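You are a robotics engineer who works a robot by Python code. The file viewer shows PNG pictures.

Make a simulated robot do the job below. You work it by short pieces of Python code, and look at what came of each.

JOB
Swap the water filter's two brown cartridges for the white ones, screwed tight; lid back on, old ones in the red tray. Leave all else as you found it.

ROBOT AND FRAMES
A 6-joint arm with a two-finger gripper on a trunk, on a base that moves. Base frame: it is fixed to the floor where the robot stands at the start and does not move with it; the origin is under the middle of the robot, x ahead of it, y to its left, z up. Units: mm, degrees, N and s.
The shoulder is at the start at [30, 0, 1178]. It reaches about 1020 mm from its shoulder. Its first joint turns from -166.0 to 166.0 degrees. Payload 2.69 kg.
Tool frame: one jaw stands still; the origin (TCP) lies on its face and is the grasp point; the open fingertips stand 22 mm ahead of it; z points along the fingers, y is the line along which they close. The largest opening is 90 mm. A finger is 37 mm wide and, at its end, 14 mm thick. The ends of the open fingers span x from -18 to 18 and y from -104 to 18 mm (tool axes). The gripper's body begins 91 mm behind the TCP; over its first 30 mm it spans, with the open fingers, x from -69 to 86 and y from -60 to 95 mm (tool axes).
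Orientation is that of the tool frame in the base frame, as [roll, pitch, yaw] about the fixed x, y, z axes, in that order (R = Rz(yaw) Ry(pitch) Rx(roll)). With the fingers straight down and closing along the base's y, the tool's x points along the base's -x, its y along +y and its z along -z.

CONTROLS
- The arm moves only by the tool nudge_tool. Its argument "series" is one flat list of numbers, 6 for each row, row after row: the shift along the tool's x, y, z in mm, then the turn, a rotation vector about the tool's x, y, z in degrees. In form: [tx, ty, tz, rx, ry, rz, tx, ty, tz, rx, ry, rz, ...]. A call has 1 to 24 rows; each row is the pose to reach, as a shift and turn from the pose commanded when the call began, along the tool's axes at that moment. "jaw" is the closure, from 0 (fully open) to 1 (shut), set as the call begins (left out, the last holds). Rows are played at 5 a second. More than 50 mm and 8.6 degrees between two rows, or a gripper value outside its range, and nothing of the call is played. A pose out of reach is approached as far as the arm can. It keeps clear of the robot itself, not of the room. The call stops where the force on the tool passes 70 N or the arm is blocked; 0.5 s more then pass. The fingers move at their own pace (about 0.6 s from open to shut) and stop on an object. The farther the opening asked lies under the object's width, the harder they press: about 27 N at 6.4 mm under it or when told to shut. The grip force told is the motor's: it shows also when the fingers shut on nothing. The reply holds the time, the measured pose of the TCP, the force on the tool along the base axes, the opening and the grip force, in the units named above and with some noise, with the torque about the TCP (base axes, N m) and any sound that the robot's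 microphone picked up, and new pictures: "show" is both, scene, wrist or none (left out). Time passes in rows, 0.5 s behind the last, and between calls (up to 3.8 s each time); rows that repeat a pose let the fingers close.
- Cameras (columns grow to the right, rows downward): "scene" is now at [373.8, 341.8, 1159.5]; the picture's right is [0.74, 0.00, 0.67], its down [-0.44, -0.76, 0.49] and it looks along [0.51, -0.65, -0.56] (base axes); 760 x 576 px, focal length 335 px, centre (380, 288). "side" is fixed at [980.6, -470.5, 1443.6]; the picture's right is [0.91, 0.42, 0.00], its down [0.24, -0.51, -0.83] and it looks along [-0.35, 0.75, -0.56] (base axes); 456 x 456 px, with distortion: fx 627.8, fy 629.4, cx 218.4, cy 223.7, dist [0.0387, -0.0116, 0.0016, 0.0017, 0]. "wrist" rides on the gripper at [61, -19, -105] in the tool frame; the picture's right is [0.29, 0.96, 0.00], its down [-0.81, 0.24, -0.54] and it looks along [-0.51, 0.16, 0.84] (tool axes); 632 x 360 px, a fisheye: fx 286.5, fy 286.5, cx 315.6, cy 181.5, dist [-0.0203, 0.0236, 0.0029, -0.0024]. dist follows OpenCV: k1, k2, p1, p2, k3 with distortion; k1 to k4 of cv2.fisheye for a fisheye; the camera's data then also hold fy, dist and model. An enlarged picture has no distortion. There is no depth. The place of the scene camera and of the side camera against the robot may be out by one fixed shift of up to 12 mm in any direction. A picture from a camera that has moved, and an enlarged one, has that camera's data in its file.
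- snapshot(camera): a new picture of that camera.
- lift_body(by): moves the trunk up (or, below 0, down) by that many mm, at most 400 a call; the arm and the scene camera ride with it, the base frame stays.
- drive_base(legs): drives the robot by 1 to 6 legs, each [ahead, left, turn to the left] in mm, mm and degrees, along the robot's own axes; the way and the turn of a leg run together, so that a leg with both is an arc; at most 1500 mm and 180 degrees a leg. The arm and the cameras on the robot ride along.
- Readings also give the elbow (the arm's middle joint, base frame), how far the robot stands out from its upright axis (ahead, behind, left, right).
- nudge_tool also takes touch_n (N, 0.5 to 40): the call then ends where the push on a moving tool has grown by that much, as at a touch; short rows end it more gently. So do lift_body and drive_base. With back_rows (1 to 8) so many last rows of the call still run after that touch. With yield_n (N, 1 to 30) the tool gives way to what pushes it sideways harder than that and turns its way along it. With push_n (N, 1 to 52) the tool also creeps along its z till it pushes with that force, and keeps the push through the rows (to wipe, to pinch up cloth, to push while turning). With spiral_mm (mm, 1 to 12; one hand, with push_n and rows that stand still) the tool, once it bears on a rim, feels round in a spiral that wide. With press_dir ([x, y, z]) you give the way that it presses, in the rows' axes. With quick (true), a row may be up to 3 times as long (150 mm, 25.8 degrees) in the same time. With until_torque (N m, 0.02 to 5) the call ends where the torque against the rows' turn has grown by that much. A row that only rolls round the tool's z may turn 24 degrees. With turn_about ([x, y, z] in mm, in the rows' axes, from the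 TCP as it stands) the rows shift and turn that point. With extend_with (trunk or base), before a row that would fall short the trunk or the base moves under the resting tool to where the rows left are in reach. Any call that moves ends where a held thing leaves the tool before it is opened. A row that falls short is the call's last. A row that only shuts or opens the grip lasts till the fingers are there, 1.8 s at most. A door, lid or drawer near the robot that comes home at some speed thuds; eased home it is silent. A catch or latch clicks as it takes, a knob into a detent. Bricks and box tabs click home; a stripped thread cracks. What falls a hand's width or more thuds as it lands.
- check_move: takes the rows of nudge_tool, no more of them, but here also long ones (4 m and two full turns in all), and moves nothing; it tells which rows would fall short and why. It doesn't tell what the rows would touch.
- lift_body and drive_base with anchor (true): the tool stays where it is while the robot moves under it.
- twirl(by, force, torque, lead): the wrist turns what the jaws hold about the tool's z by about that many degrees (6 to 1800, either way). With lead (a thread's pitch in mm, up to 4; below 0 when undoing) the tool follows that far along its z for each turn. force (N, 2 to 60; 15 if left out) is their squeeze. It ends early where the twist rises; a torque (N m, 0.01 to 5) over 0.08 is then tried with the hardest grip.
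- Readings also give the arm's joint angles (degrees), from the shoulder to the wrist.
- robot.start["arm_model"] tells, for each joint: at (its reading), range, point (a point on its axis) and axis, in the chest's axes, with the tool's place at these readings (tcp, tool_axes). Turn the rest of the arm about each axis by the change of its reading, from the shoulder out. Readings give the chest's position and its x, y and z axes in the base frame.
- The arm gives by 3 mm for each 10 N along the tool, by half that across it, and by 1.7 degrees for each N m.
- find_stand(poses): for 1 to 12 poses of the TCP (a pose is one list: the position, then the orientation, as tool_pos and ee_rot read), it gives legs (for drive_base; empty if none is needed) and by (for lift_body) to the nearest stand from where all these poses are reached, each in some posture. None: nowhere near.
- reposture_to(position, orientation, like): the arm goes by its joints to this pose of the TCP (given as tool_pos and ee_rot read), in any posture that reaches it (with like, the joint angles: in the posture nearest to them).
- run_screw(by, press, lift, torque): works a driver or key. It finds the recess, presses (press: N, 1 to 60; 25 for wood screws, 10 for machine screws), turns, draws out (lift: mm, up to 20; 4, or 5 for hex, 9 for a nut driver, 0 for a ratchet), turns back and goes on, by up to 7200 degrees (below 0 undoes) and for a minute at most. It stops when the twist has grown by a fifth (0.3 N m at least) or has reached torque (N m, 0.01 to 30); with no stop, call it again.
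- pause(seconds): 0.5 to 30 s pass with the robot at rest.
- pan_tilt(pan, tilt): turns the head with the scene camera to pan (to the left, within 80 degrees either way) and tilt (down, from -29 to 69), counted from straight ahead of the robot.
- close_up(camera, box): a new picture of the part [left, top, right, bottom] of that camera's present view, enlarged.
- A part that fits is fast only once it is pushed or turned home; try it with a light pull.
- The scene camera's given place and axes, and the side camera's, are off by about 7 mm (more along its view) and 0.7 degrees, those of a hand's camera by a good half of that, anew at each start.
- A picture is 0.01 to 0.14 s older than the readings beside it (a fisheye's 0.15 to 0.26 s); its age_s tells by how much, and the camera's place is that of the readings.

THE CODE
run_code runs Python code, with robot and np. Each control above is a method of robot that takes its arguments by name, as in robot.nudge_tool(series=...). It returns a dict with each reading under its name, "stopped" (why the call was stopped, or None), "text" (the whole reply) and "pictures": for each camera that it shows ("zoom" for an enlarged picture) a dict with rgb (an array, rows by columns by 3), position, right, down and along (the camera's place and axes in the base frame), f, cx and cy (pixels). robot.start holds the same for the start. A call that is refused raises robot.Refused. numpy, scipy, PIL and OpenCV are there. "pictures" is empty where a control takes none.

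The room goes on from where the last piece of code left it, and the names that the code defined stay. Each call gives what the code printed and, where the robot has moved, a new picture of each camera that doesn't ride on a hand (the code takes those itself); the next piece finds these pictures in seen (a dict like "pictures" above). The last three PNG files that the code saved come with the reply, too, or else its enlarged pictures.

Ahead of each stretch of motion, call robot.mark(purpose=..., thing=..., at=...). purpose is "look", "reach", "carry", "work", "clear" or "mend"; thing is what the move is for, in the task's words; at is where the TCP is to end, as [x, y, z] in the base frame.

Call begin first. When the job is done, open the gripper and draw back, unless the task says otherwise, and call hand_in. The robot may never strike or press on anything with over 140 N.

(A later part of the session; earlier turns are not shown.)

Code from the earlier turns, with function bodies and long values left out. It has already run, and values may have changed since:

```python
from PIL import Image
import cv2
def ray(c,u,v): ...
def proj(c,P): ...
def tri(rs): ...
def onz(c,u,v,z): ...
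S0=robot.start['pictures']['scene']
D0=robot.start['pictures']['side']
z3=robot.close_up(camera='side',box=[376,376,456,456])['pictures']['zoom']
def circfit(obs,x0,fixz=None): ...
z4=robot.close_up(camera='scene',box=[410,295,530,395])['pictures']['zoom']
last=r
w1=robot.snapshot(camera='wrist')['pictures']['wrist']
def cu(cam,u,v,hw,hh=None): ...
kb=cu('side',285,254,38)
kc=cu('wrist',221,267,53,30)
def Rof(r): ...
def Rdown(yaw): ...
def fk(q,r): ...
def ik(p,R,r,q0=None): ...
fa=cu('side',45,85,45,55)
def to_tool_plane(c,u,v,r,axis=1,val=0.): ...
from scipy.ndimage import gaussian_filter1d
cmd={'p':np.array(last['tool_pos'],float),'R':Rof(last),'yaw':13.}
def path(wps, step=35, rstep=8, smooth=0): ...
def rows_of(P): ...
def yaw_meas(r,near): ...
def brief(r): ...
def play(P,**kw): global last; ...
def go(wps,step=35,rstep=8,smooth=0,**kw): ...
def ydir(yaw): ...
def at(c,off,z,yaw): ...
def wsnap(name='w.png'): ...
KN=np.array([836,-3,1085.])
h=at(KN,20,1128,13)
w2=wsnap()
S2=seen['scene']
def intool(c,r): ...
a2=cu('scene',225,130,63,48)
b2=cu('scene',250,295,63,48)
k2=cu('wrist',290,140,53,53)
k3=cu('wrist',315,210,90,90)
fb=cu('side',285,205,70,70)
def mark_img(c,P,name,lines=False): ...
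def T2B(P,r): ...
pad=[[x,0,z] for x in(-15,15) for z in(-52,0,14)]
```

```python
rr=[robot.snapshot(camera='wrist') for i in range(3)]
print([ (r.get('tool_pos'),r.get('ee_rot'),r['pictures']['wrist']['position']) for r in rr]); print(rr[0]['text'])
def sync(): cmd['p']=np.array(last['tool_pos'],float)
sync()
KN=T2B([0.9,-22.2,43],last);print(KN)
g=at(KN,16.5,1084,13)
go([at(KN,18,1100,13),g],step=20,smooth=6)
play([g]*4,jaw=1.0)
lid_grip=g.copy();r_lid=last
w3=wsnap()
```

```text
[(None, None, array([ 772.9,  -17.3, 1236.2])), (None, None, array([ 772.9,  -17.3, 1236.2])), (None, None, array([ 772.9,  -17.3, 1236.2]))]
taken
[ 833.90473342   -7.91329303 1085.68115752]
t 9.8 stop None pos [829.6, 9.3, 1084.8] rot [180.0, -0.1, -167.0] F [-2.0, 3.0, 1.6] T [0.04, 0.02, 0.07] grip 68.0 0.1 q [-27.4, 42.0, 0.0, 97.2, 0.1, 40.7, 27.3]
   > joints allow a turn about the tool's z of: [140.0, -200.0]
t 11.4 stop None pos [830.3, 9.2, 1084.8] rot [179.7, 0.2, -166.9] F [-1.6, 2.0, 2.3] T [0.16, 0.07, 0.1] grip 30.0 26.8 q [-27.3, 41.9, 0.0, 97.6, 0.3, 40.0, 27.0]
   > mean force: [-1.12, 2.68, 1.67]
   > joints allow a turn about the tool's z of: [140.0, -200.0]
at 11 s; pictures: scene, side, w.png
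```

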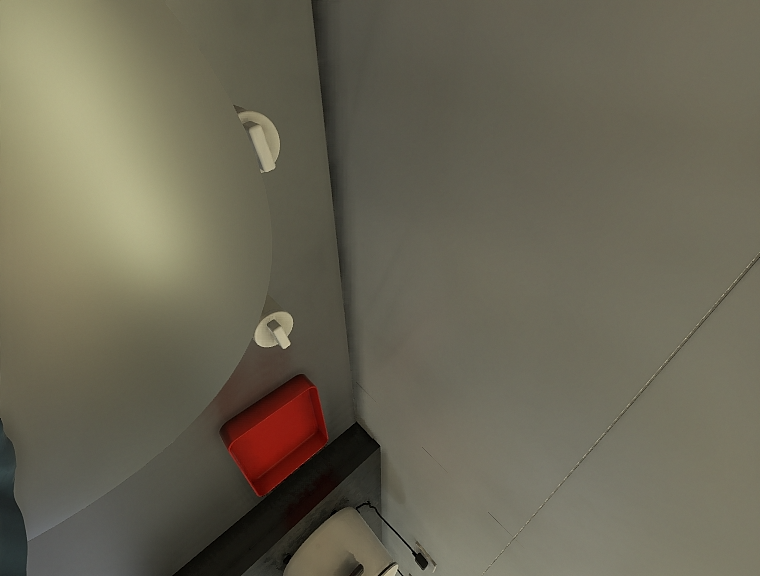

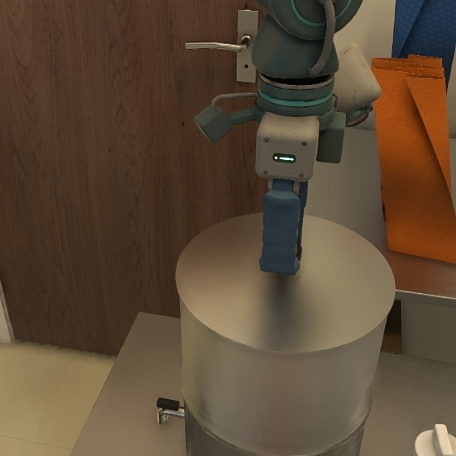

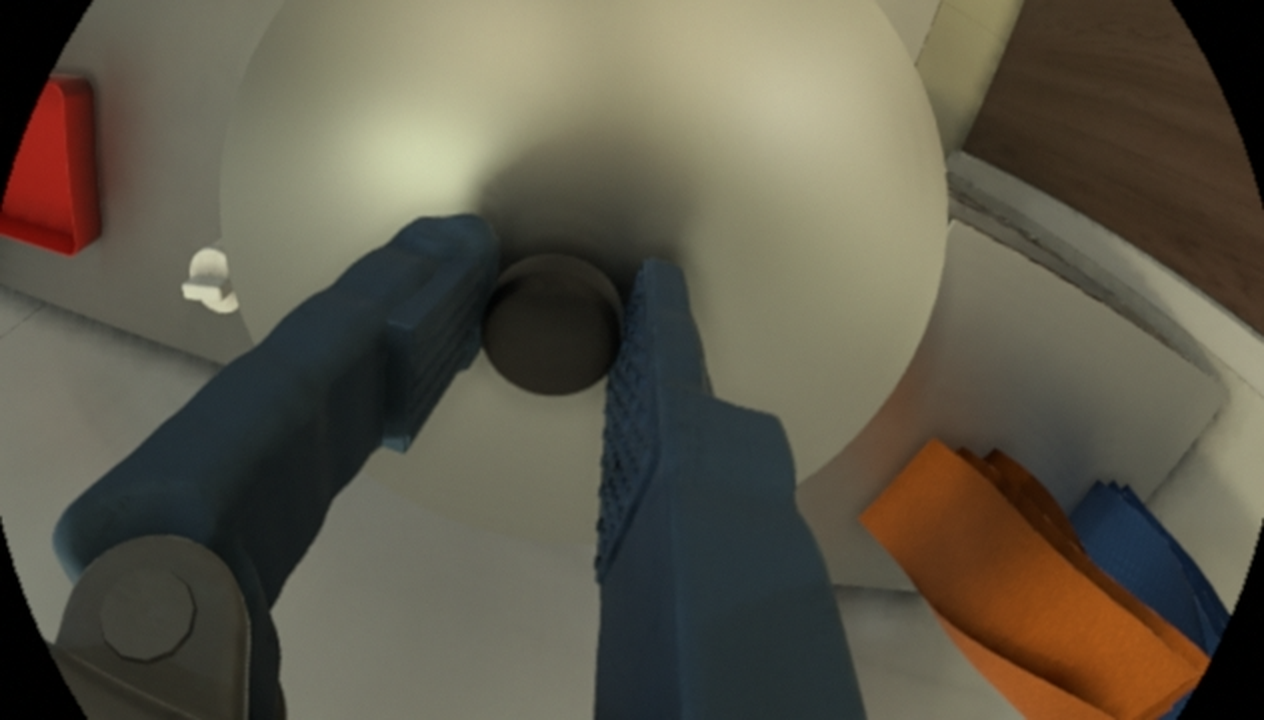

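```python
print('A',tri([ray(a2,478,352),ray(z3,385,358)]))
print('B',tri([ray(b2,471,433),ray(w3,101,146),ray(w1,132,213)]))
for p in ([830,-300,805],[880,-340,805],[900,-350,805],[930,-370,805]): print(p,ik(np.array(p,float),Rdown(13),last))
print('tray',[np.round(onz(S2,*p,818)) for p in [(219,421),(301,366),(318,428),(250,478)]])
robot.mark(purpose='carry',thing="water filter's lid",at=[890,-325,806])
go([lid_grip+[0,0,50,0]],step=18)
w4=wsnap()
```

```text
A (array([1018.42019856,   -3.11407811,  901.96430862]), [3.263406898674925, 3.263406898674835])
B (array([1048.30279202, -226.08271395,  881.98254878]), [4.746220546745486, 1.9039863861256425, 3.0586082478301875])
[830, -300, 805] (array([  4.6,  69. ,  -0. , 108.8,   0.6,   2.1,  -5.1]), 0.0)
[880, -340, 805] (array([ 10. ,  70.3,  -0. , 100.7,   0.2,   8.9, -10.2]), 0.0)
[900, -350, 805] (array([ 11.3,  71.1,  -0. ,  97. ,   0.1,  11.8, -11.4]), 0.0)
[930, -370, 805] (array([ 13.5,  72.6,  -0. ,  91.1,   0.1,  16.2, -13.6]), 0.0)
tray [array([ 997., -478.,  818.]), array([1157., -435.,  818.]), array([1218., -686.,  818.]), array([1044., -716.,  818.])]
t 12.6 stop None pos [828.7, 8.4, 1134.9] rot [-180.0, 0.2, -166.9] F [0.2, 0.3, -1.9] T [0.04, 0.02, 0.03] grip 30.0 27.1 q [-27.4, 37.2, 0.0, 97.0, -0.1, 45.4, 27.5]
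   > joints allow a turn about the tool's z of: [140.0, -200.0]
at 13 s; pictures: scene, side, w.png
```

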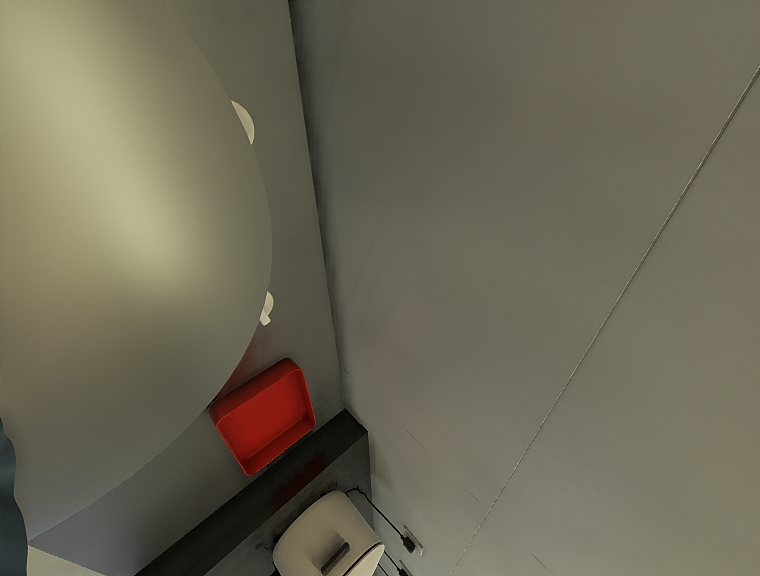

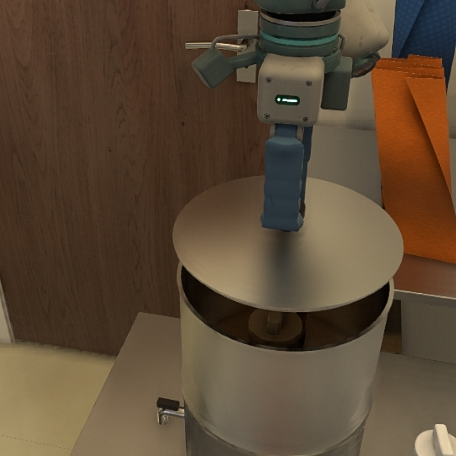

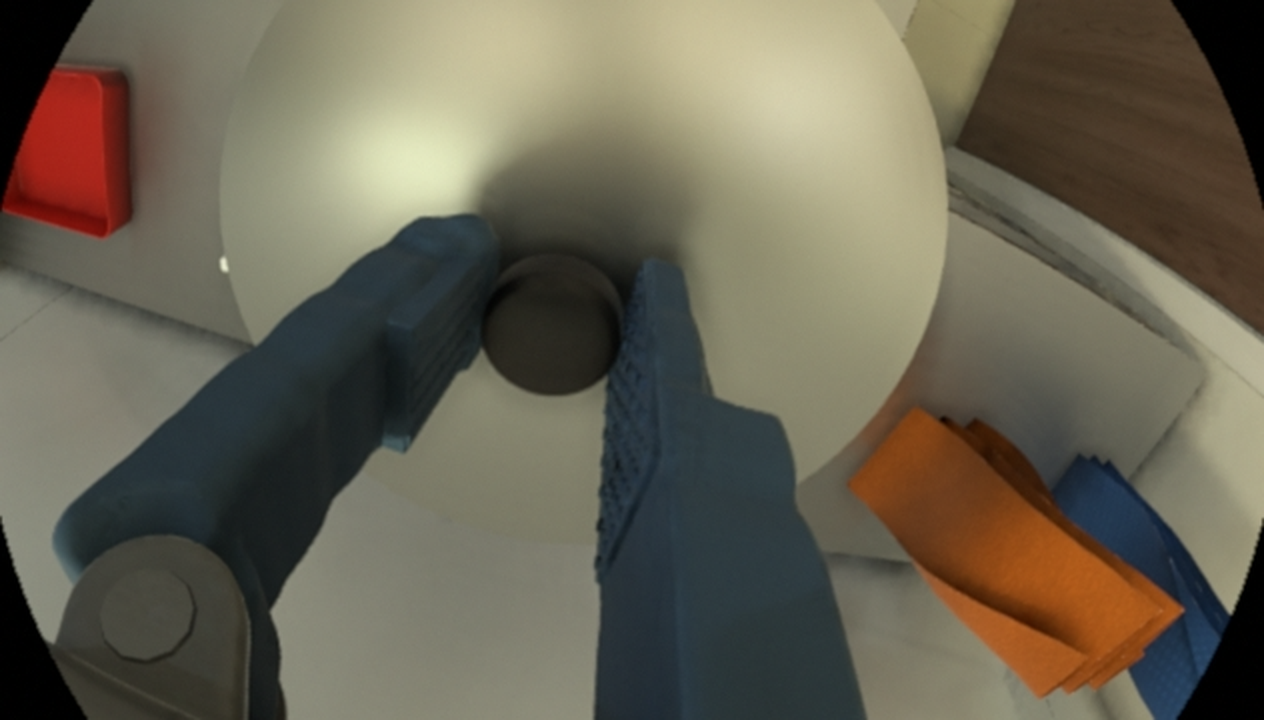

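```python
LP=np.array([880,-355.])
go([at([865,-300],16.5,1134,13),at(LP,16.5,1000,13),at(LP,16.5,842,13)],step=42,smooth=35)
r=go([at(LP,16.5,795,13)],step=4,touch_n=3)
w5=wsnap()
c1=cu('side',285,285,115,115)
Image.fromarray(c1['rgb']).resize((912,912),Image.LANCZOS).save('c.png')
```

```text
t 16.9 stop None pos [876.2, -337.6, 842.3] rot [-180.0, 0.1, -166.9] F [0.5, -0.1, -2.7] T [0.03, 0.0, -0.03] grip 30.0 27.2 q [9.7, 64.7, 0.0, 105.9, 0.0, 9.1, -9.8]
   > joints allow a turn about the tool's z of: [180.0, -160.0]
t 19.7 stop stopped in row 11: the force on the tool changed by as much as was asked; the commanded pose now lies on the row's line, as far along as the tool got pos [877.0, -337.5, 808.2] rot [-180.0, 0.1, -166.9] F [0.3, -0.2, -1.5] T [-0.01, 0.03, 0.04] grip 30.0 26.4 q [9.7, 69.4, 0.0, 102.7, 0.1, 7.6, -9.9]
   > joints allow a turn about the tool's z of: [180.0, -160.0]
   > stopped in row 11: the force on the tool changed by as much as was asked; the commanded pose now lies on the row's line, as far along as the tool got
at 20 s; pictures: scene, side, w.png, c.png
```

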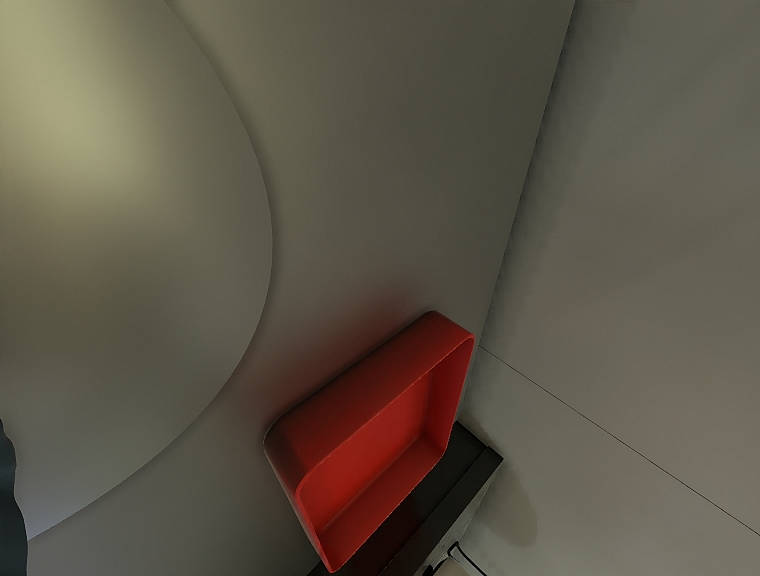

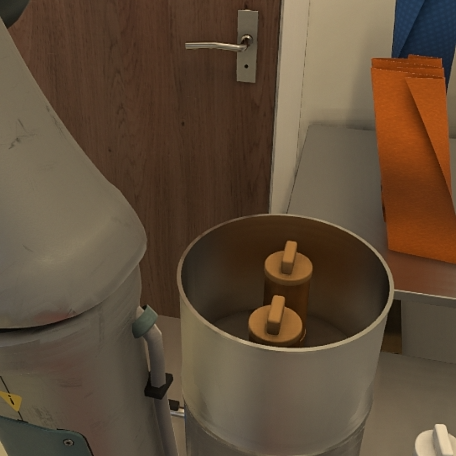

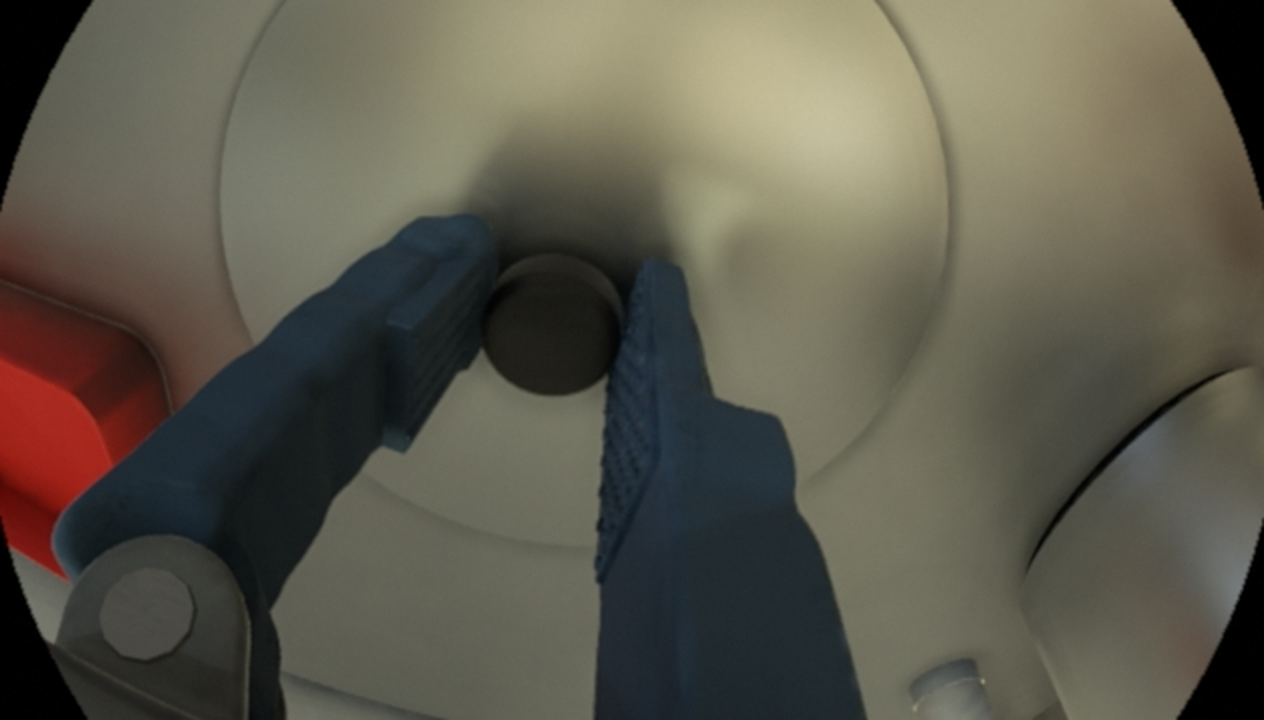

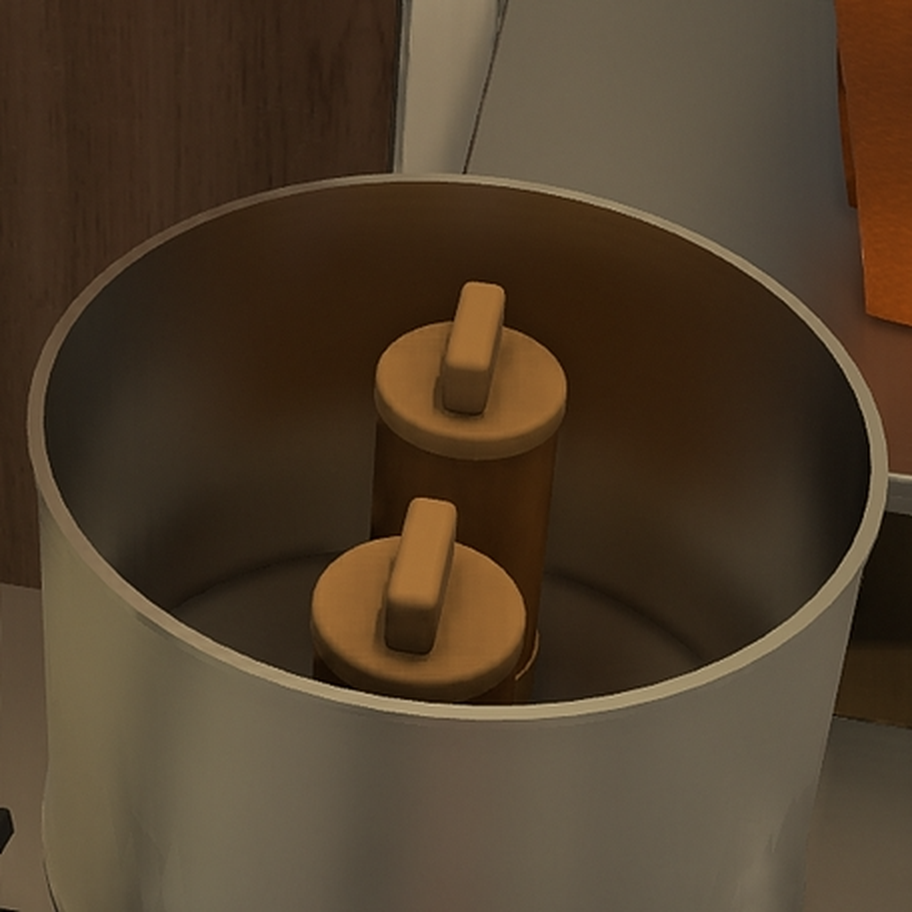

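```python
S5=seen['scene'];r5=last;lid_tab=np.r_[last['tool_pos'],13]
for z in (1025,1030,1035,1040):
    a=onz(c1,476/2,326/2,z);b=onz(c1,423/2,551/2,z)
    print(z,np.round(a,1),np.round(b,1),np.round((a+b)/2,1),np.linalg.norm(a-b))
z=1033
for p,q in [((485,283),(466,371)),((434,499),(411,605))]:
    d=onz(c1,p[0]/2,p[1]/2,z)-onz(c1,q[0]/2,q[1]/2,z);print(np.linalg.norm(d),np.degrees(np.arctan2(d[1],d[0])))
print('thick',np.linalg.norm(onz(c1,385/2,600/2,z)-onz(c1,439/2,605/2,z)),'dia',np.linalg.norm(onz(c1,311/2,610/2,z-20)-onz(c1,526/2,615/2,z-20)))
print(circfit([(c1,u/2,v/2) for u,v in [(28,420),(440,173),(887,470),(510,719),(150,626),(800,633),(150,245),(750,260)]],[834,-7,1050,106],fixz=1052))
print('tray',tri([ray(S5,297,497),ray(S2,219,423),ray(z4,286,305)]),tri([ray(S5,473,337),ray(S2,301,368)]),tri([ray(S5,332,573),ray(S2,250,478),ray(z4,291,485)]),tri([ray(S5,445,453),ray(S2,317,429),ray(z4,460,303)]))
bb=cu('wrist',474,330,30,30)
```

```text
1025 [ 817.3   67.9 1025. ] [ 836.6  -25.4 1025. ] [ 826.9   21.2 1025. ] 95.31041873196986
1030 [ 819.2   61.4 1030. ] [ 838.3  -30.8 1030. ] [ 828.8   15.3 1030. ] 94.17197608108636
1035 [ 821.2   55.  1035. ] [ 840.   -36.1 1035. ] [ 830.6    9.5 1035. ] 93.03353343020281
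1040 [ 823.1   48.6 1040. ] [ 841.8  -41.4 1040. ] [ 832.4    3.6 1040. ] 91.89509077931922
40.95805456049857 102.35308860498239
39.07750426009408 102.39326325745277
thick 12.802228805177634 dia 53.135403005708405
(array([ 834.18893033,   -1.94723931, 1050.        ,  105.97133637]), array([0.3, 0.6, 0.5, 0.3, 0.9, 0.2, 1. , 0.9]))
tray (array([ 992.73832879, -484.36578318,  818.19050108]), [4.573779707893782, 3.941524285898792, 0.8459757575333497]) (array([1164.73616891, -457.24983126,  807.9872387 ]), [2.2761923376466893, 2.276192337646439]) (array([1042.12861042, -703.67020918,  819.64156491]), [4.959918289984518, 4.162239305116344, 3.6387254864879273]) (array([1214.3385688 , -672.36778703,  818.74788294]), [4.145136258011464, 7.5288033234397025, 6.09380874150351])
at 20 s; pictures: 045_zoom.png
```

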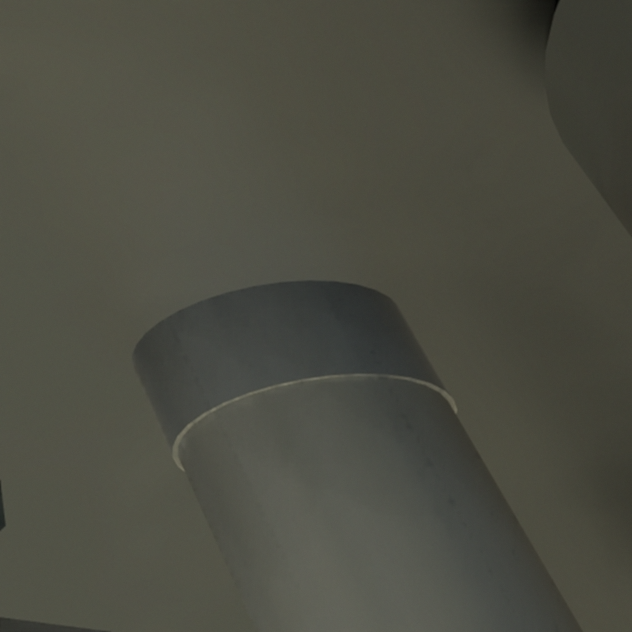

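```python
print('orange',onz(D0,388,250,860))
CR=np.array([843.5,-51.]);CL=np.array([824.5,37.])
robot.mark(purpose='clear',thing="water filter's lid",at=[877,-336,860])
p0=lid_tab.copy();p1=p0+np.r_[3*ydir(13),0,0]
play([p0,p0,p1],jaw=0.5)
robot.mark(purpose='reach',thing="brown cartridge",at=list(at(CR,6,1052,-77.6)[:3]))
go([p1+[0,0,100,0],[865,-230,1110,-45],at(CR,12,1115,-77.6),at(CR,12,1088,-77.6)],step=42,smooth=25)
w6=wsnap();r6=last;S6=robot.snapshot(camera='scene')['pictures']['scene']
c2=cu('side',280,270,76,76)
Image.fromarray(c2['rgb']).resize((912,912),Image.LANCZOS).save('c.png')
```

```text
orange [888.53167832 349.27098585 860.        ]
t 20.6 stop None pos [875.6, -335.1, 808.6] rot [-180.0, 0.0, -166.9] F [0.0, 0.4, -0.2] T [0.0, -0.03, 0.03] grip 45.0 0.0 q [9.4, 69.4, 0.0, 102.8, 0.1, 7.6, -9.6]
   > joints allow a turn about the tool's z of: [180.0, -160.0]
t 25.1 stop None pos [856.3, -49.2, 1085.7] rot [-180.0, 0.1, 102.4] F [0.1, 0.1, -0.4] T [0.01, -0.01, 0.02] grip 45.0 0.0 q [-21.2, 40.2, 0.0, 100.5, -0.2, 39.1, 112.1]
   > joints allow a turn about the tool's z of: [60.0, -280.0]
at 25 s; pictures: scene, side, w.png, c.png
```

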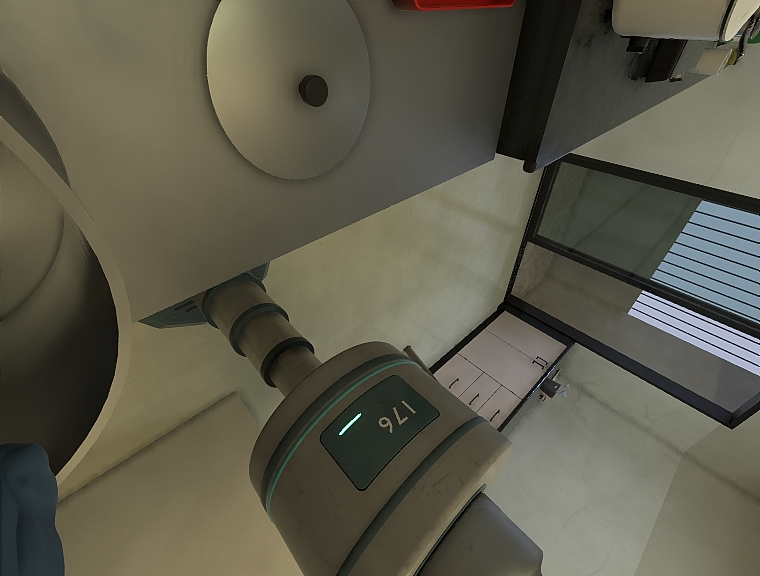

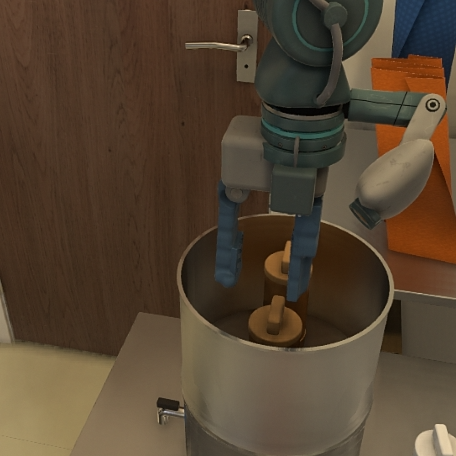

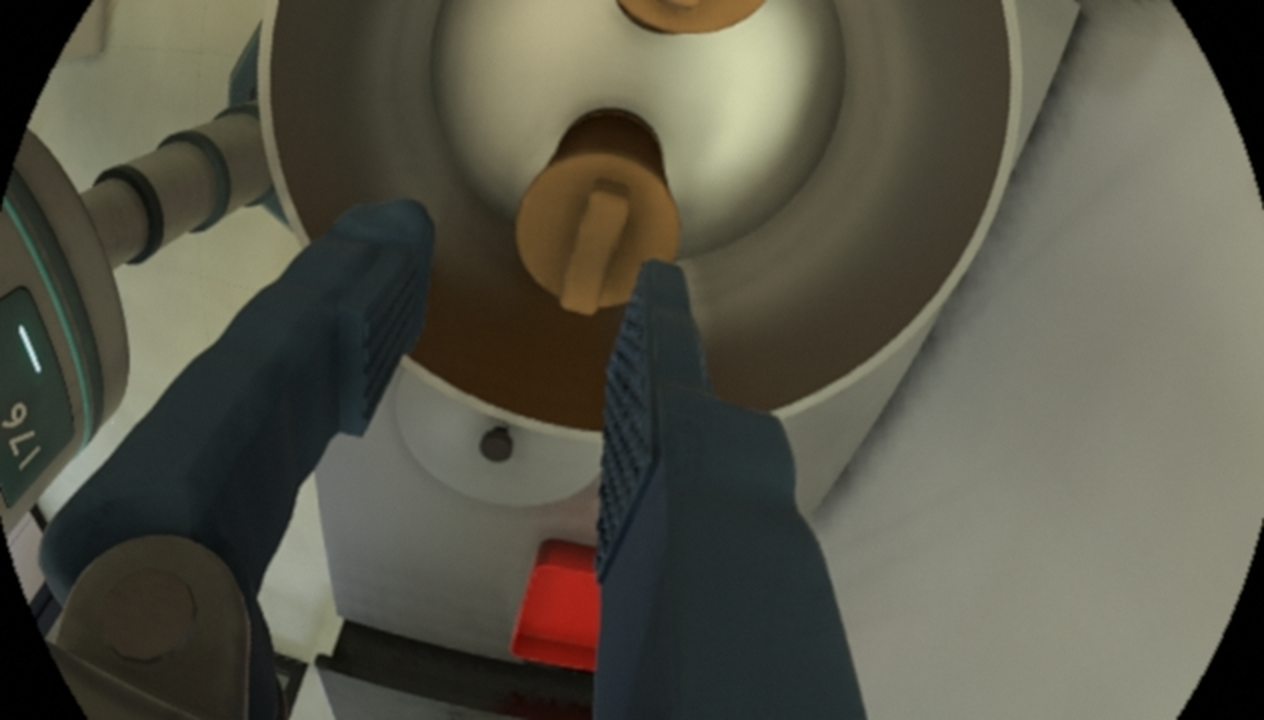

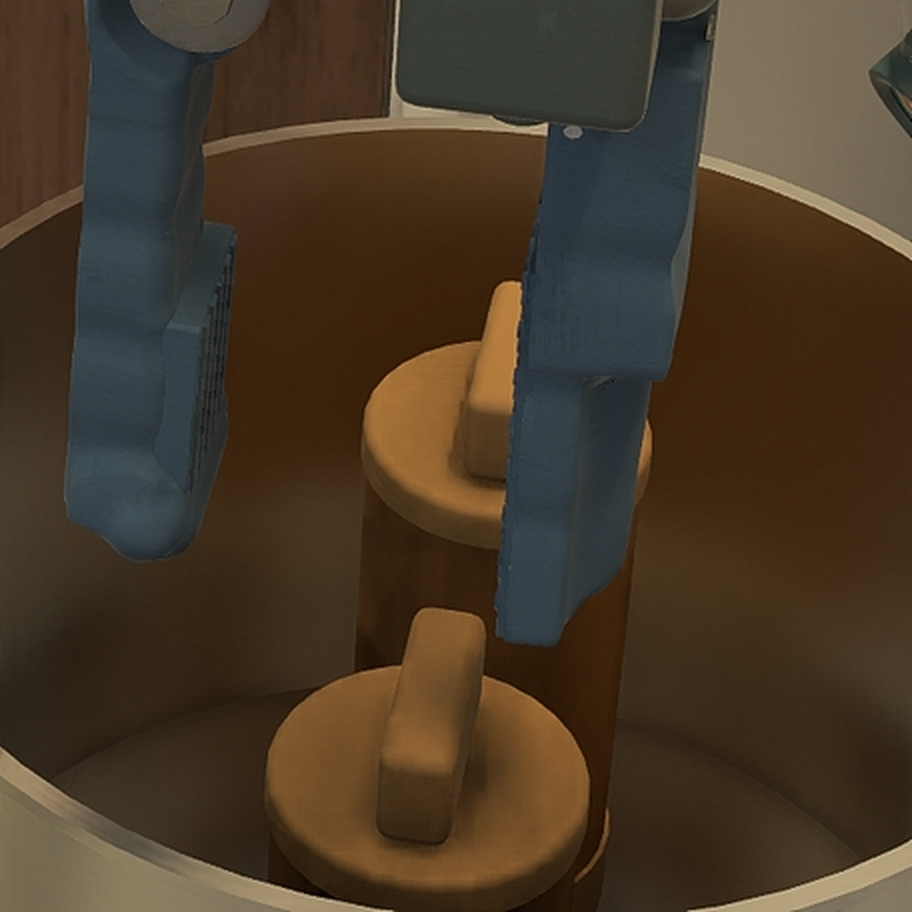

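```python
f6=cu('wrist',300,115,53,53)
Image.fromarray(f6['rgb']).save('a.png')
full=cu('side',330,130,126,126);Image.fromarray(full['rgb']).resize((912,912),Image.LANCZOS).save('b.png')
for n,p in dict(fix_tip_in=(500,637),fix_tip_out=(558,643),mov_tip=(150,560),mov_in=(190,495),mov_padtop=(198,330),mov_out=(66,510)).items():
    print(n,np.round(to_tool_plane(c2,p[0]/2,p[1]/2,last,0,-15),1))
```

```text
fix_tip_in [-15.   -1.   10.7]
fix_tip_out [-15.    7.5  10.3]
mov_tip [-15.  -53.5   5.6]
mov_in [-15.  -47.7  -7.8]
mov_padtop [-15.  -47.  -37.9]
mov_out [-15.  -66.3  -1.6]
at 25 s; pictures: a.png, b.png
```

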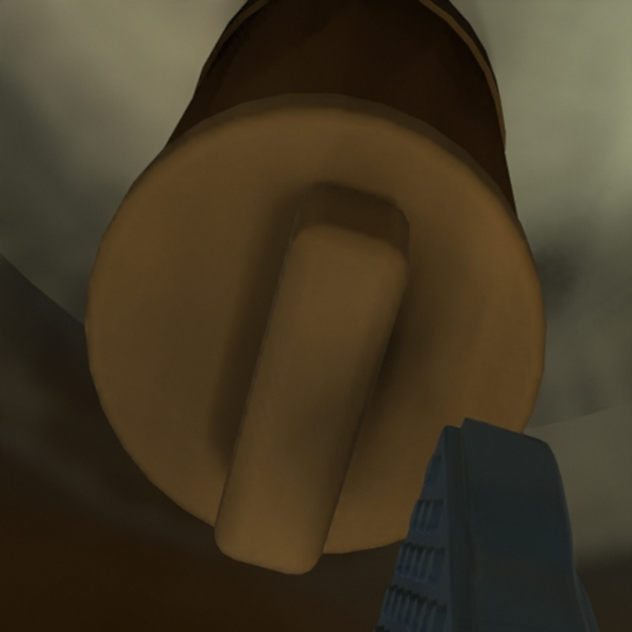

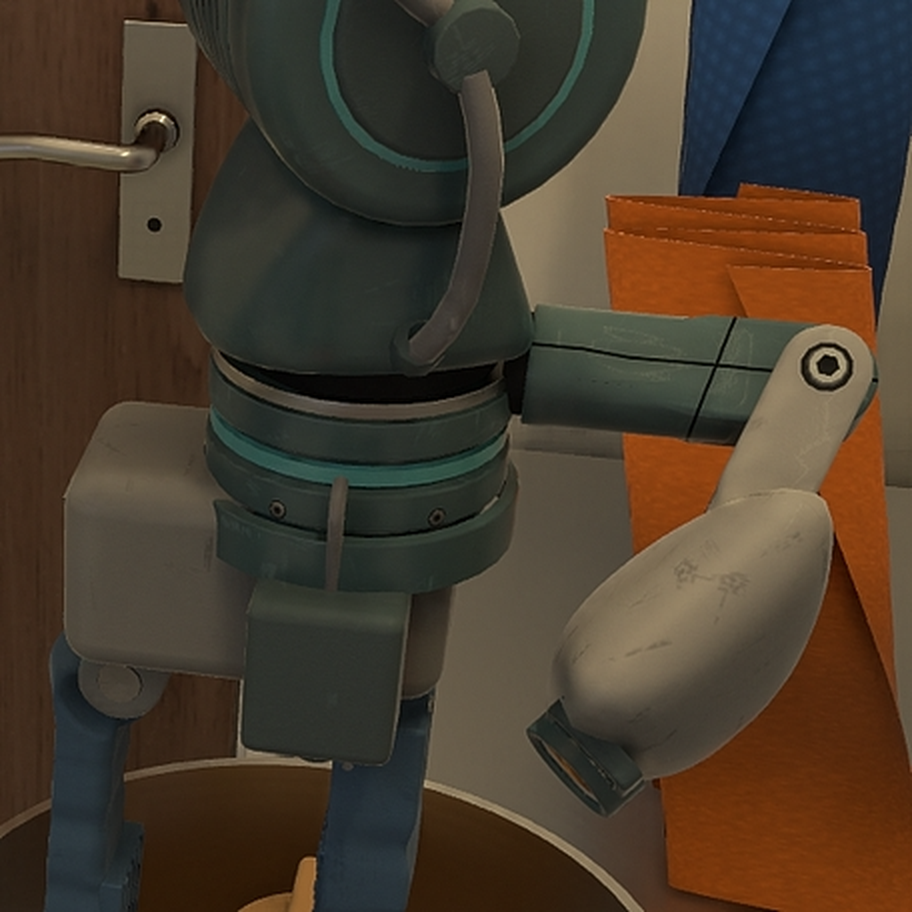

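```python
print('open moving tip',to_tool_plane(fa,90,424,{'tool_pos':[591.9,-6.2,1200.7],'ee_rot':[-179.9,-0.1,-167.0]},1,-96))
print(intool(w6,last)[0],intool(w5,r5)[0],intool(w3,r_lid)[0])
def circ2(P):
    P=np.array(P)[:,:2];A=np.c_[2*P,np.ones(len(P))];s=np.linalg.lstsq(A,(P**2).sum(1),rcond=None)[0]
    r=np.sqrt(s[2]+s[0]**2+s[1]**2);return s[:2],r,np.std(np.linalg.norm(P-s[:2],axis=1))
disc=[(86,325),(100,400),(150,477),(205,522),(340,553),(400,541),(530,420),(545,330),(520,230),(105,240)]
for z in (55,58,61,64):
    c,r_,e=circ2([to_tool_plane(f6,*p,last,2,z) for p in disc]);print(z,np.round(c,2),round(2*r_,2),round(e,2))
for z in (36,39,42,45):
    P=np.array([to_tool_plane(f6,*p,last,2,z) for p in [(287,255),(217,525),(405,280),(322,552),(355,232),(265,568)]])
    print(z,np.round(P[:,:2],1).tolist())
print(tri([ray(f6,308,406),ray(c2,433/2,680/2)]))
for n,p in dict(lens_low=(610,815),lens_in=(530,728),out=(878,380),body=(832,540),top=(830,325),bodyL=(65,600)).items():
    print(n,np.round(to_tool_plane(full,p[0]/2,p[1]/2,last,0,0),1))
```

```text
open moving tip [  1.20872973 -96.          -2.01191231]
[  61.4  -19.4 -107.7] [  62.6  -19.4 -103.7] [  62.6  -17.6 -105.9]
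55 [  3.3  -12.44] 49.65 0.1
58 [  2.23 -12.31] 50.57 0.1
61 [  1.16 -12.18] 51.49 0.1
64 [  0.09 -12.05] 52.4 0.1
36 [[17.9, -18.2], [-10.9, -18.3], [18.8, -7.1], [-10.8, -7.2], [21.8, -12.8], [-14.3, -12.4]]
39 [[17.0, -18.2], [-12.4, -18.2], [17.9, -6.8], [-12.3, -6.9], [20.9, -12.6], [-15.9, -12.2]]
42 [[16.1, -18.2], [-14.0, -18.2], [17.0, -6.6], [-13.8, -6.7], [20.1, -12.5], [-17.5, -12.1]]
45 [[15.2, -18.2], [-15.5, -18.2], [16.2, -6.3], [-15.3, -6.4], [19.3, -12.4], [-19.1, -11.9]]
(array([ 843.4767124 ,  -48.42779579, 1048.1403817 ]), [0.18693465173227256, 0.18693465173234722])
lens_low [  0.   61.6 -64.5]
lens_in [  0.   41.5 -84.9]
out [   0.    98.2 -173.3]
body [   0.    96.1 -138. ]
top [   0.    87.3 -183.7]
bodyL [   0.   -63.9 -104.4]
at 25 s; pictures: none, as the robot has not moved
```

```python
WR=np.array([[0.289,0.957,0.],[-0.808,0.244,-0.537],[-0.514,0.155,0.844]])
U,_,Vt=np.linalg.svd(WR);WR=U@Vt
WP=np.array([61.4,-18.8,-105.5])
def wt(c,wfull):
    # same picture, camera data in the tool frame
    B=np.array([wfull['right'],wfull['down'],wfull['along']]);M=WR.T@B
    d=dict(c);d['position']=WP
    for k in('right','down','along'): d[k]=M@np.array(c[k])
    return d
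p1_=wt(cu('wrist',320,235,30,30),w6);p2_=wt(cu('wrist',303,280,30,30),w6);p3_=wt(cu('wrist',328,140,30,30),w6)
for n,c in zip('abc',(p1_,p2_,p3_)): Image.fromarray(np.clip(c['rgb']*2.2,0,255).astype(np.uint8)).save(n+'.png')
w3t=wt(w3,w3)
for z in (-2,0,2): print(circ2([onz(w3t,u/2,v/2,z) for u,v in [(483,330),(552,394),(505,378),(605,372),(620,335)]]))
```

```text
(array([ -0.57353859, -17.97430448]), np.float64(14.574665321379298), np.float64(0.23458362387768386))
(array([ -1.77109489, -17.95834901]), np.float64(14.856301366236863), np.float64(0.2391166407642104))
(array([ -2.96865119, -17.94239354]), np.float64(15.137937411094438), np.float64(0.24364965765073504))
at 25 s; pictures: a.png, b.png, c.png
```

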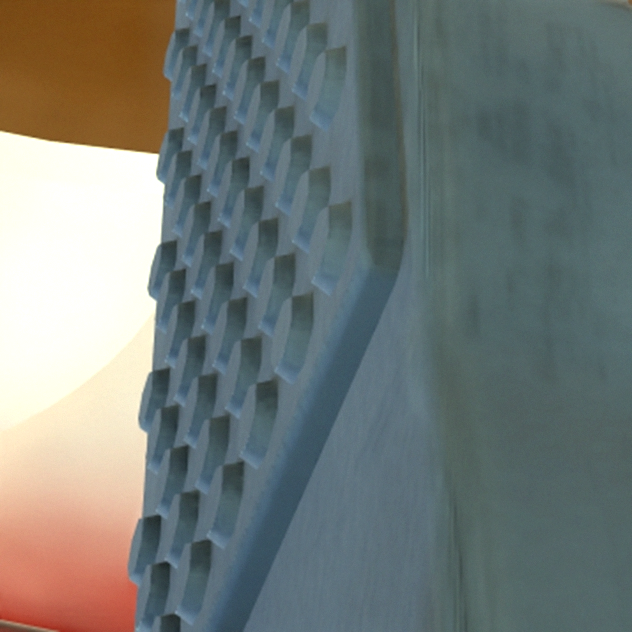

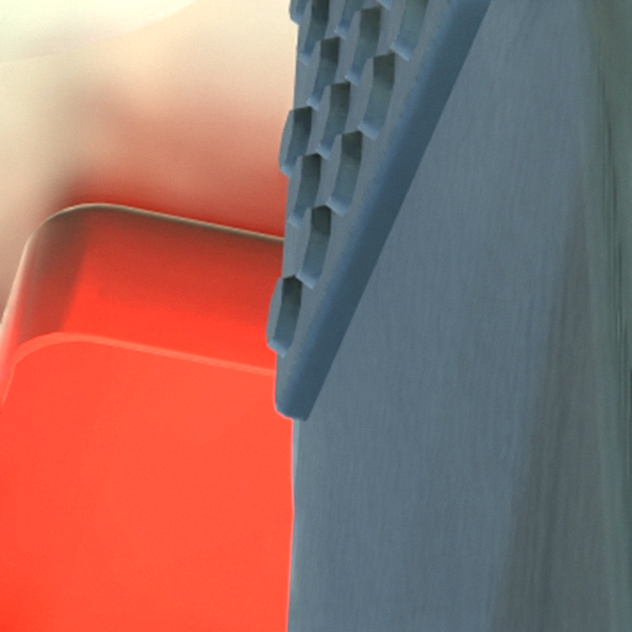

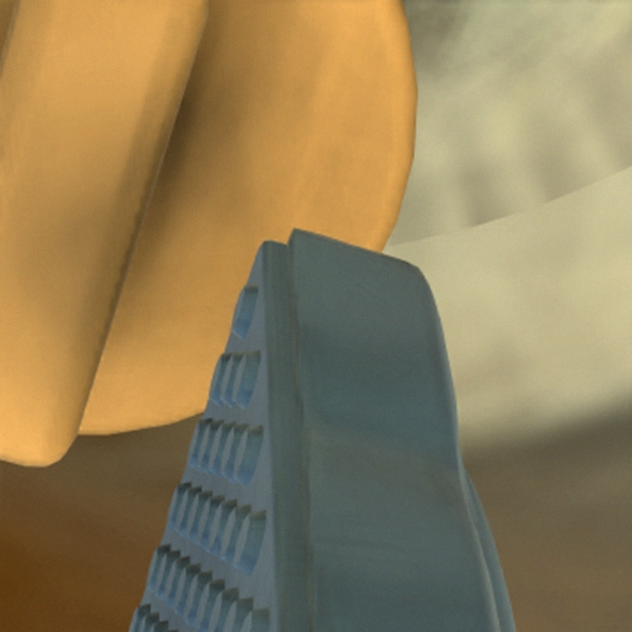

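```python
dA=ray(p1_,364,262)[1];dB=ray(p2_,276,413)[1];dC=ray(p3_,265,238)[1]
s=np.linalg.lstsq(np.c_[dA,-dB],[30.2,0,0],rcond=None)[0]
A=WP+s[0]*dA;B=WP+s[1]*dB;print(A,B)
C=WP+dC*(A[0]-WP[0])/dC[0];print(C, WP+dC*(A[2]+66.1-WP[2])/dC[2])
for nm,c,p in [('stud top',p1_,(325,250)),('stud top',p2_,(275,315)),('stud tip',p3_,(239,312))]:
    d=ray(c,*p)[1]
    for z in ((A[2]+3.5,) if 'top' in nm else (A[2]+62.5,)): print(nm,WP+d*(z-WP[2])/d[2])
```

```text
[ 12.61743643  -1.18147796 -48.15010599] [-17.58256347  -1.1831199  -48.14960148]
[12.61743643 -0.79605909 21.92068858] [14.1376412  -1.35711359 17.94989401]
stud top [  9.77331547  -1.54946484 -44.65010599]
stud top [-16.37198937  -1.74266588 -44.65010599]
stud tip [10.97910581 -1.9335713  14.34989401]
at 25 s; pictures: none, as the robot has not moved
```

```python
WP=np.array([61.4+2.0,-18.8+1.6,-105.5])
# keep the commanded frame as the reference from here on
def T2C(P): return cmd['p']+cmd['R'].apply(P)
CR=T2C([3.0,-10.1,0])[:2];print(CR,cmd['p'])
Y0=-77.6
go([at(CR,7.5,1072,Y0),at(CR,7.2,1052,Y0)],step=16,smooth=4,jaw=0.7)
r=go([at(CR,7.0,1038,Y0)],step=2,touch_n=2.5)
w7=wsnap()
c3=cu('side',275,305,50,50)
Image.fromarray(c3['rgb']).resize((912,912),Image.LANCZOS).save('c.png')
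```

```text
[844.71147135 -47.66198604] [ 855.22006734  -48.42317607 1088.        ]
t 26.2 stop None pos [851.1, -47.1, 1051.6] rot [-179.9, 0.2, 102.4] F [-0.2, 0.3, -0.3] T [0.03, 0.01, 0.01] grip 27.1 0.0 q [-21.7, 43.8, 0.0, 100.8, -0.3, 35.4, 112.6]
   > joints allow a turn about the tool's z of: [60.0, -280.0]
t 28.2 stop stopped in row 8: the force on the tool changed by as much as was asked; the commanded pose now lies on the row's line, as far along as the tool got pos [850.3, -48.1, 1041.9] rot [-179.9, 0.1, 102.4] F [0.0, -0.5, 0.9] T [0.01, 0.03, 0.02] grip 27.1 0.0 q [-21.7, 44.7, 0.0, 100.7, -0.2, 34.5, 112.5]
   > joints allow a turn about the tool's z of: [60.0, -280.0]
   > stopped in row 8: the force on the tool changed by as much as was asked; the commanded pose now lies on the row's line, as far along as the tool got
at 28 s; pictures: scene, side, w.png, c.png
```

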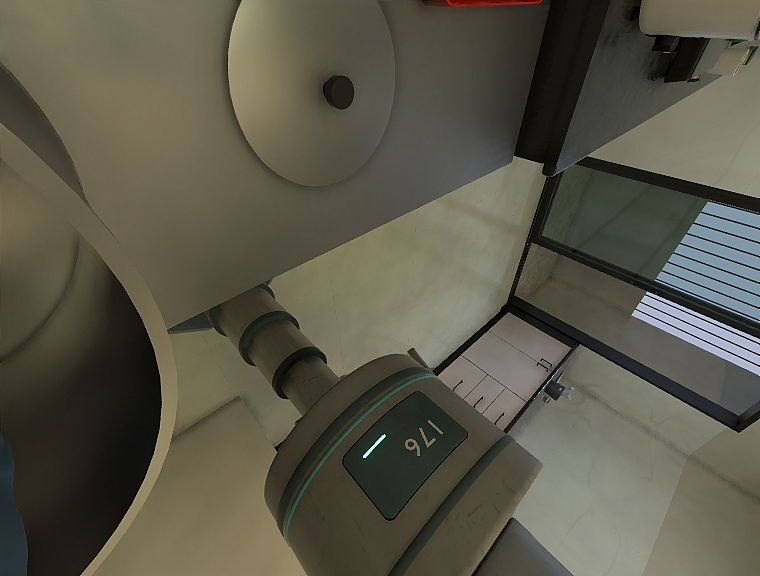

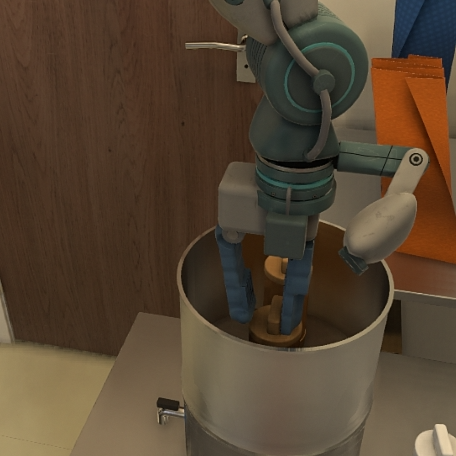

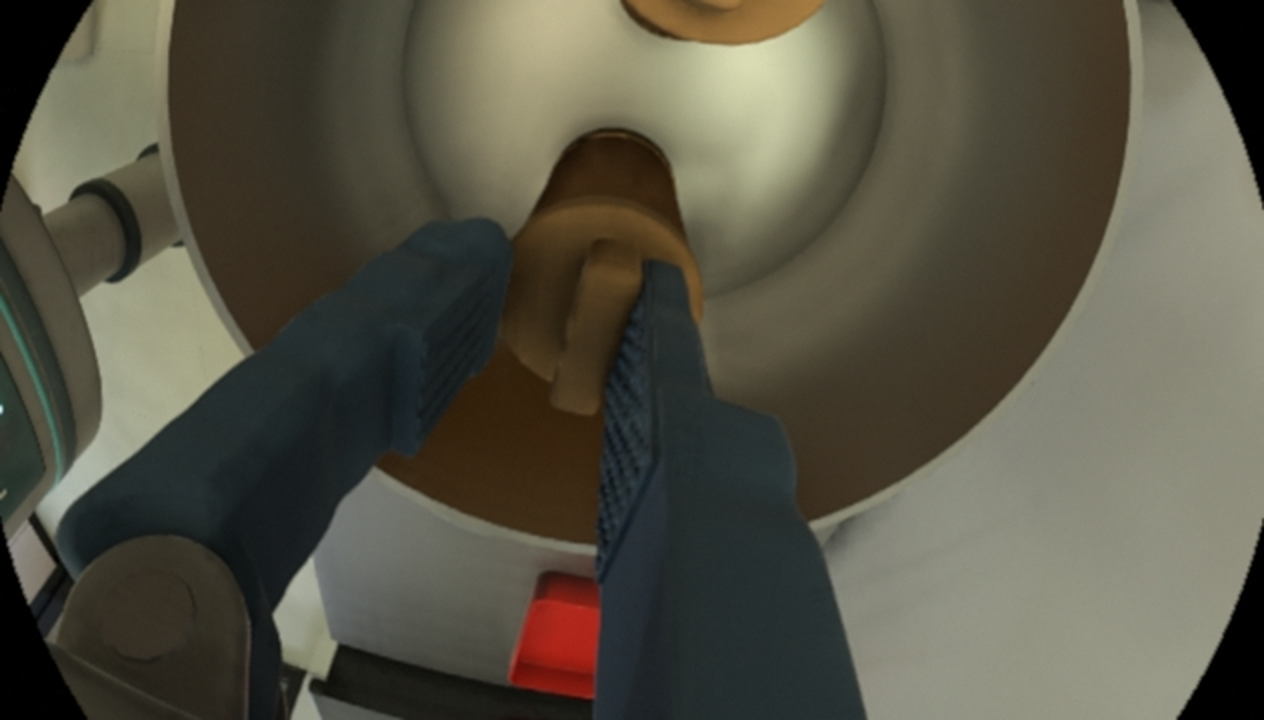

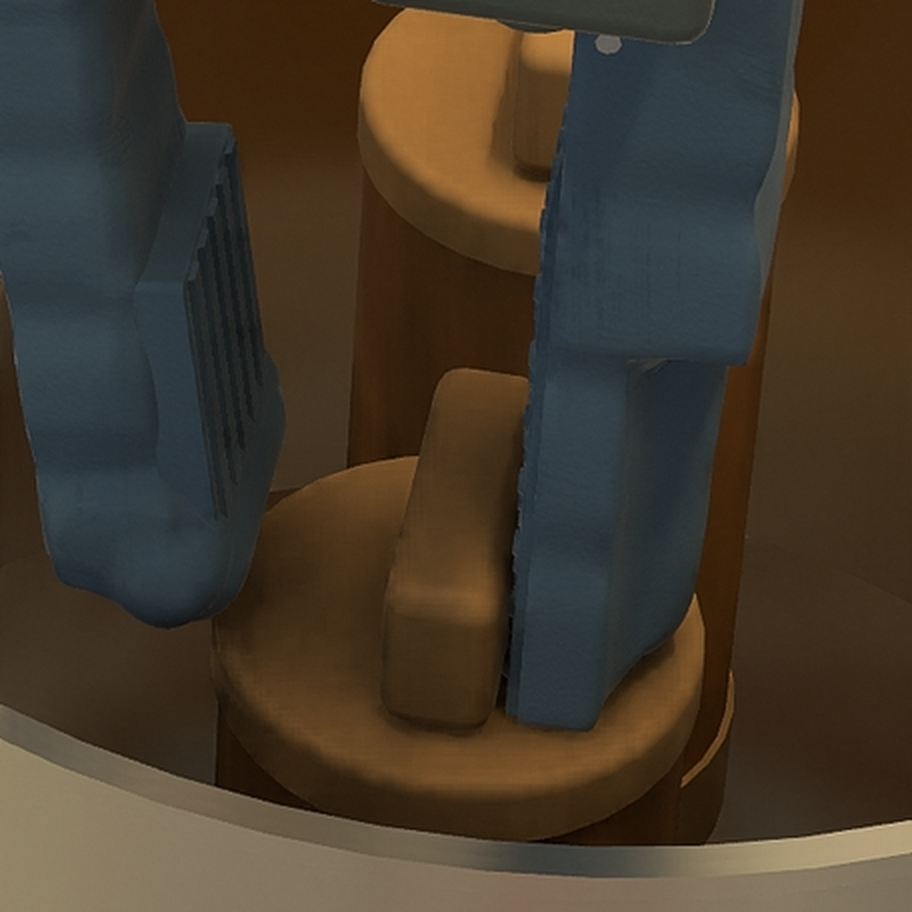

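```python
r7=last
def wz(u,v,hw,w,name=None,gain=1.6):
    c=wt(cu('wrist',u,v,hw,hw),w)
    if name: Image.fromarray(np.clip(c['rgb']*gain,0,255).astype(np.uint8)).save(name)
    return c
f7=wz(300,155,60,w7,'a.png');b7=wz(305,85,40,w7,'b.png')
print(intool(w7,last)[0])
```

```text
[  61.4  -17.7 -106.2]
at 28 s; pictures: a.png, b.png
```

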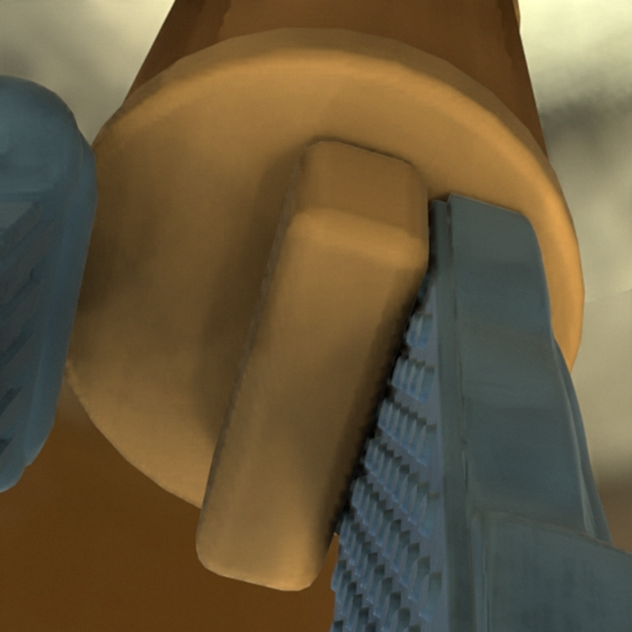

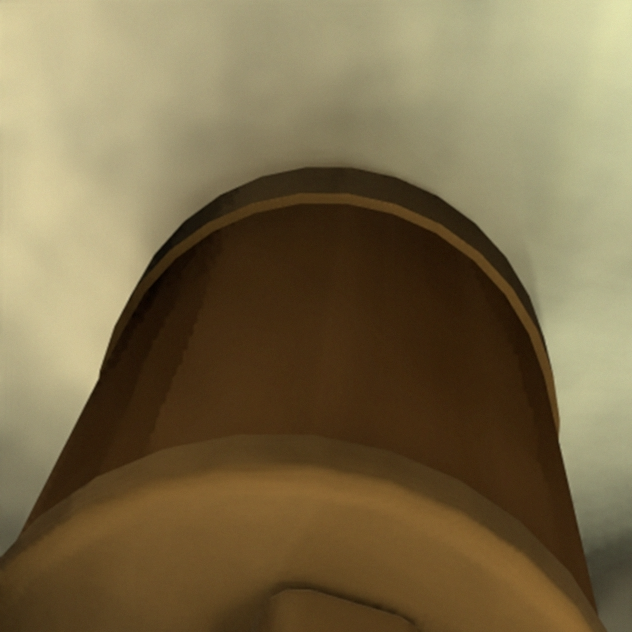

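```python
disc7=[(67,372),(100,430),(150,479),(200,507),(583,300),(573,365),(562,200),(95,140)]
for z in (17,19,21):
    c,r_,e=circ2([onz(f7,*p,z) for p in disc7]);print(z,np.round(c,2),round(2*r_,2),round(e,2))
f6t=wt(f6,w6)
for z in (63,65,67):
    c,r_,e=circ2([onz(f6t,*p,z) for p in disc]);print(z,np.round(c,2),round(2*r_,2),round(e,2))
print('fin base end',onz(f7,365,146,19),'fin top ends',onz(f7,355,217,1),onz(f7,250,582,1))
col=[(103,372),(150,277),(230,212),(320,193),(420,213),(500,272),(545,350),(558,425)]
for z in (95,100,105,110):
    c,r_,e=circ2([onz(b7,*p,z) for p in col]);print(z,np.round(c,2),round(2*r_,2),round(e,2))
```

```text
17 [ 2.11 -7.17] 51.06 0.13
19 [ 1.11 -7.01] 51.89 0.13
21 [ 0.11 -6.84] 52.73 0.14
63 [ 3.28 -9.89] 51.42 0.1
65 [ 2.57 -9.8 ] 52.03 0.1
67 [ 1.85 -9.71] 52.64 0.1
fin base end [18.78862916 -7.07806474 19.        ] fin top ends [19.35467388 -7.67856199  1.        ] [-18.53913513  -7.11851135   1.        ]
95 [ 7.12 -7.42] 46.97 0.07
100 [ 5.72 -7.18] 48.14 0.07
105 [ 4.31 -6.94] 49.31 0.07
110 [ 2.91 -6.69] 50.48 0.07
at 28 s; pictures: none, as the robot has not moved
```

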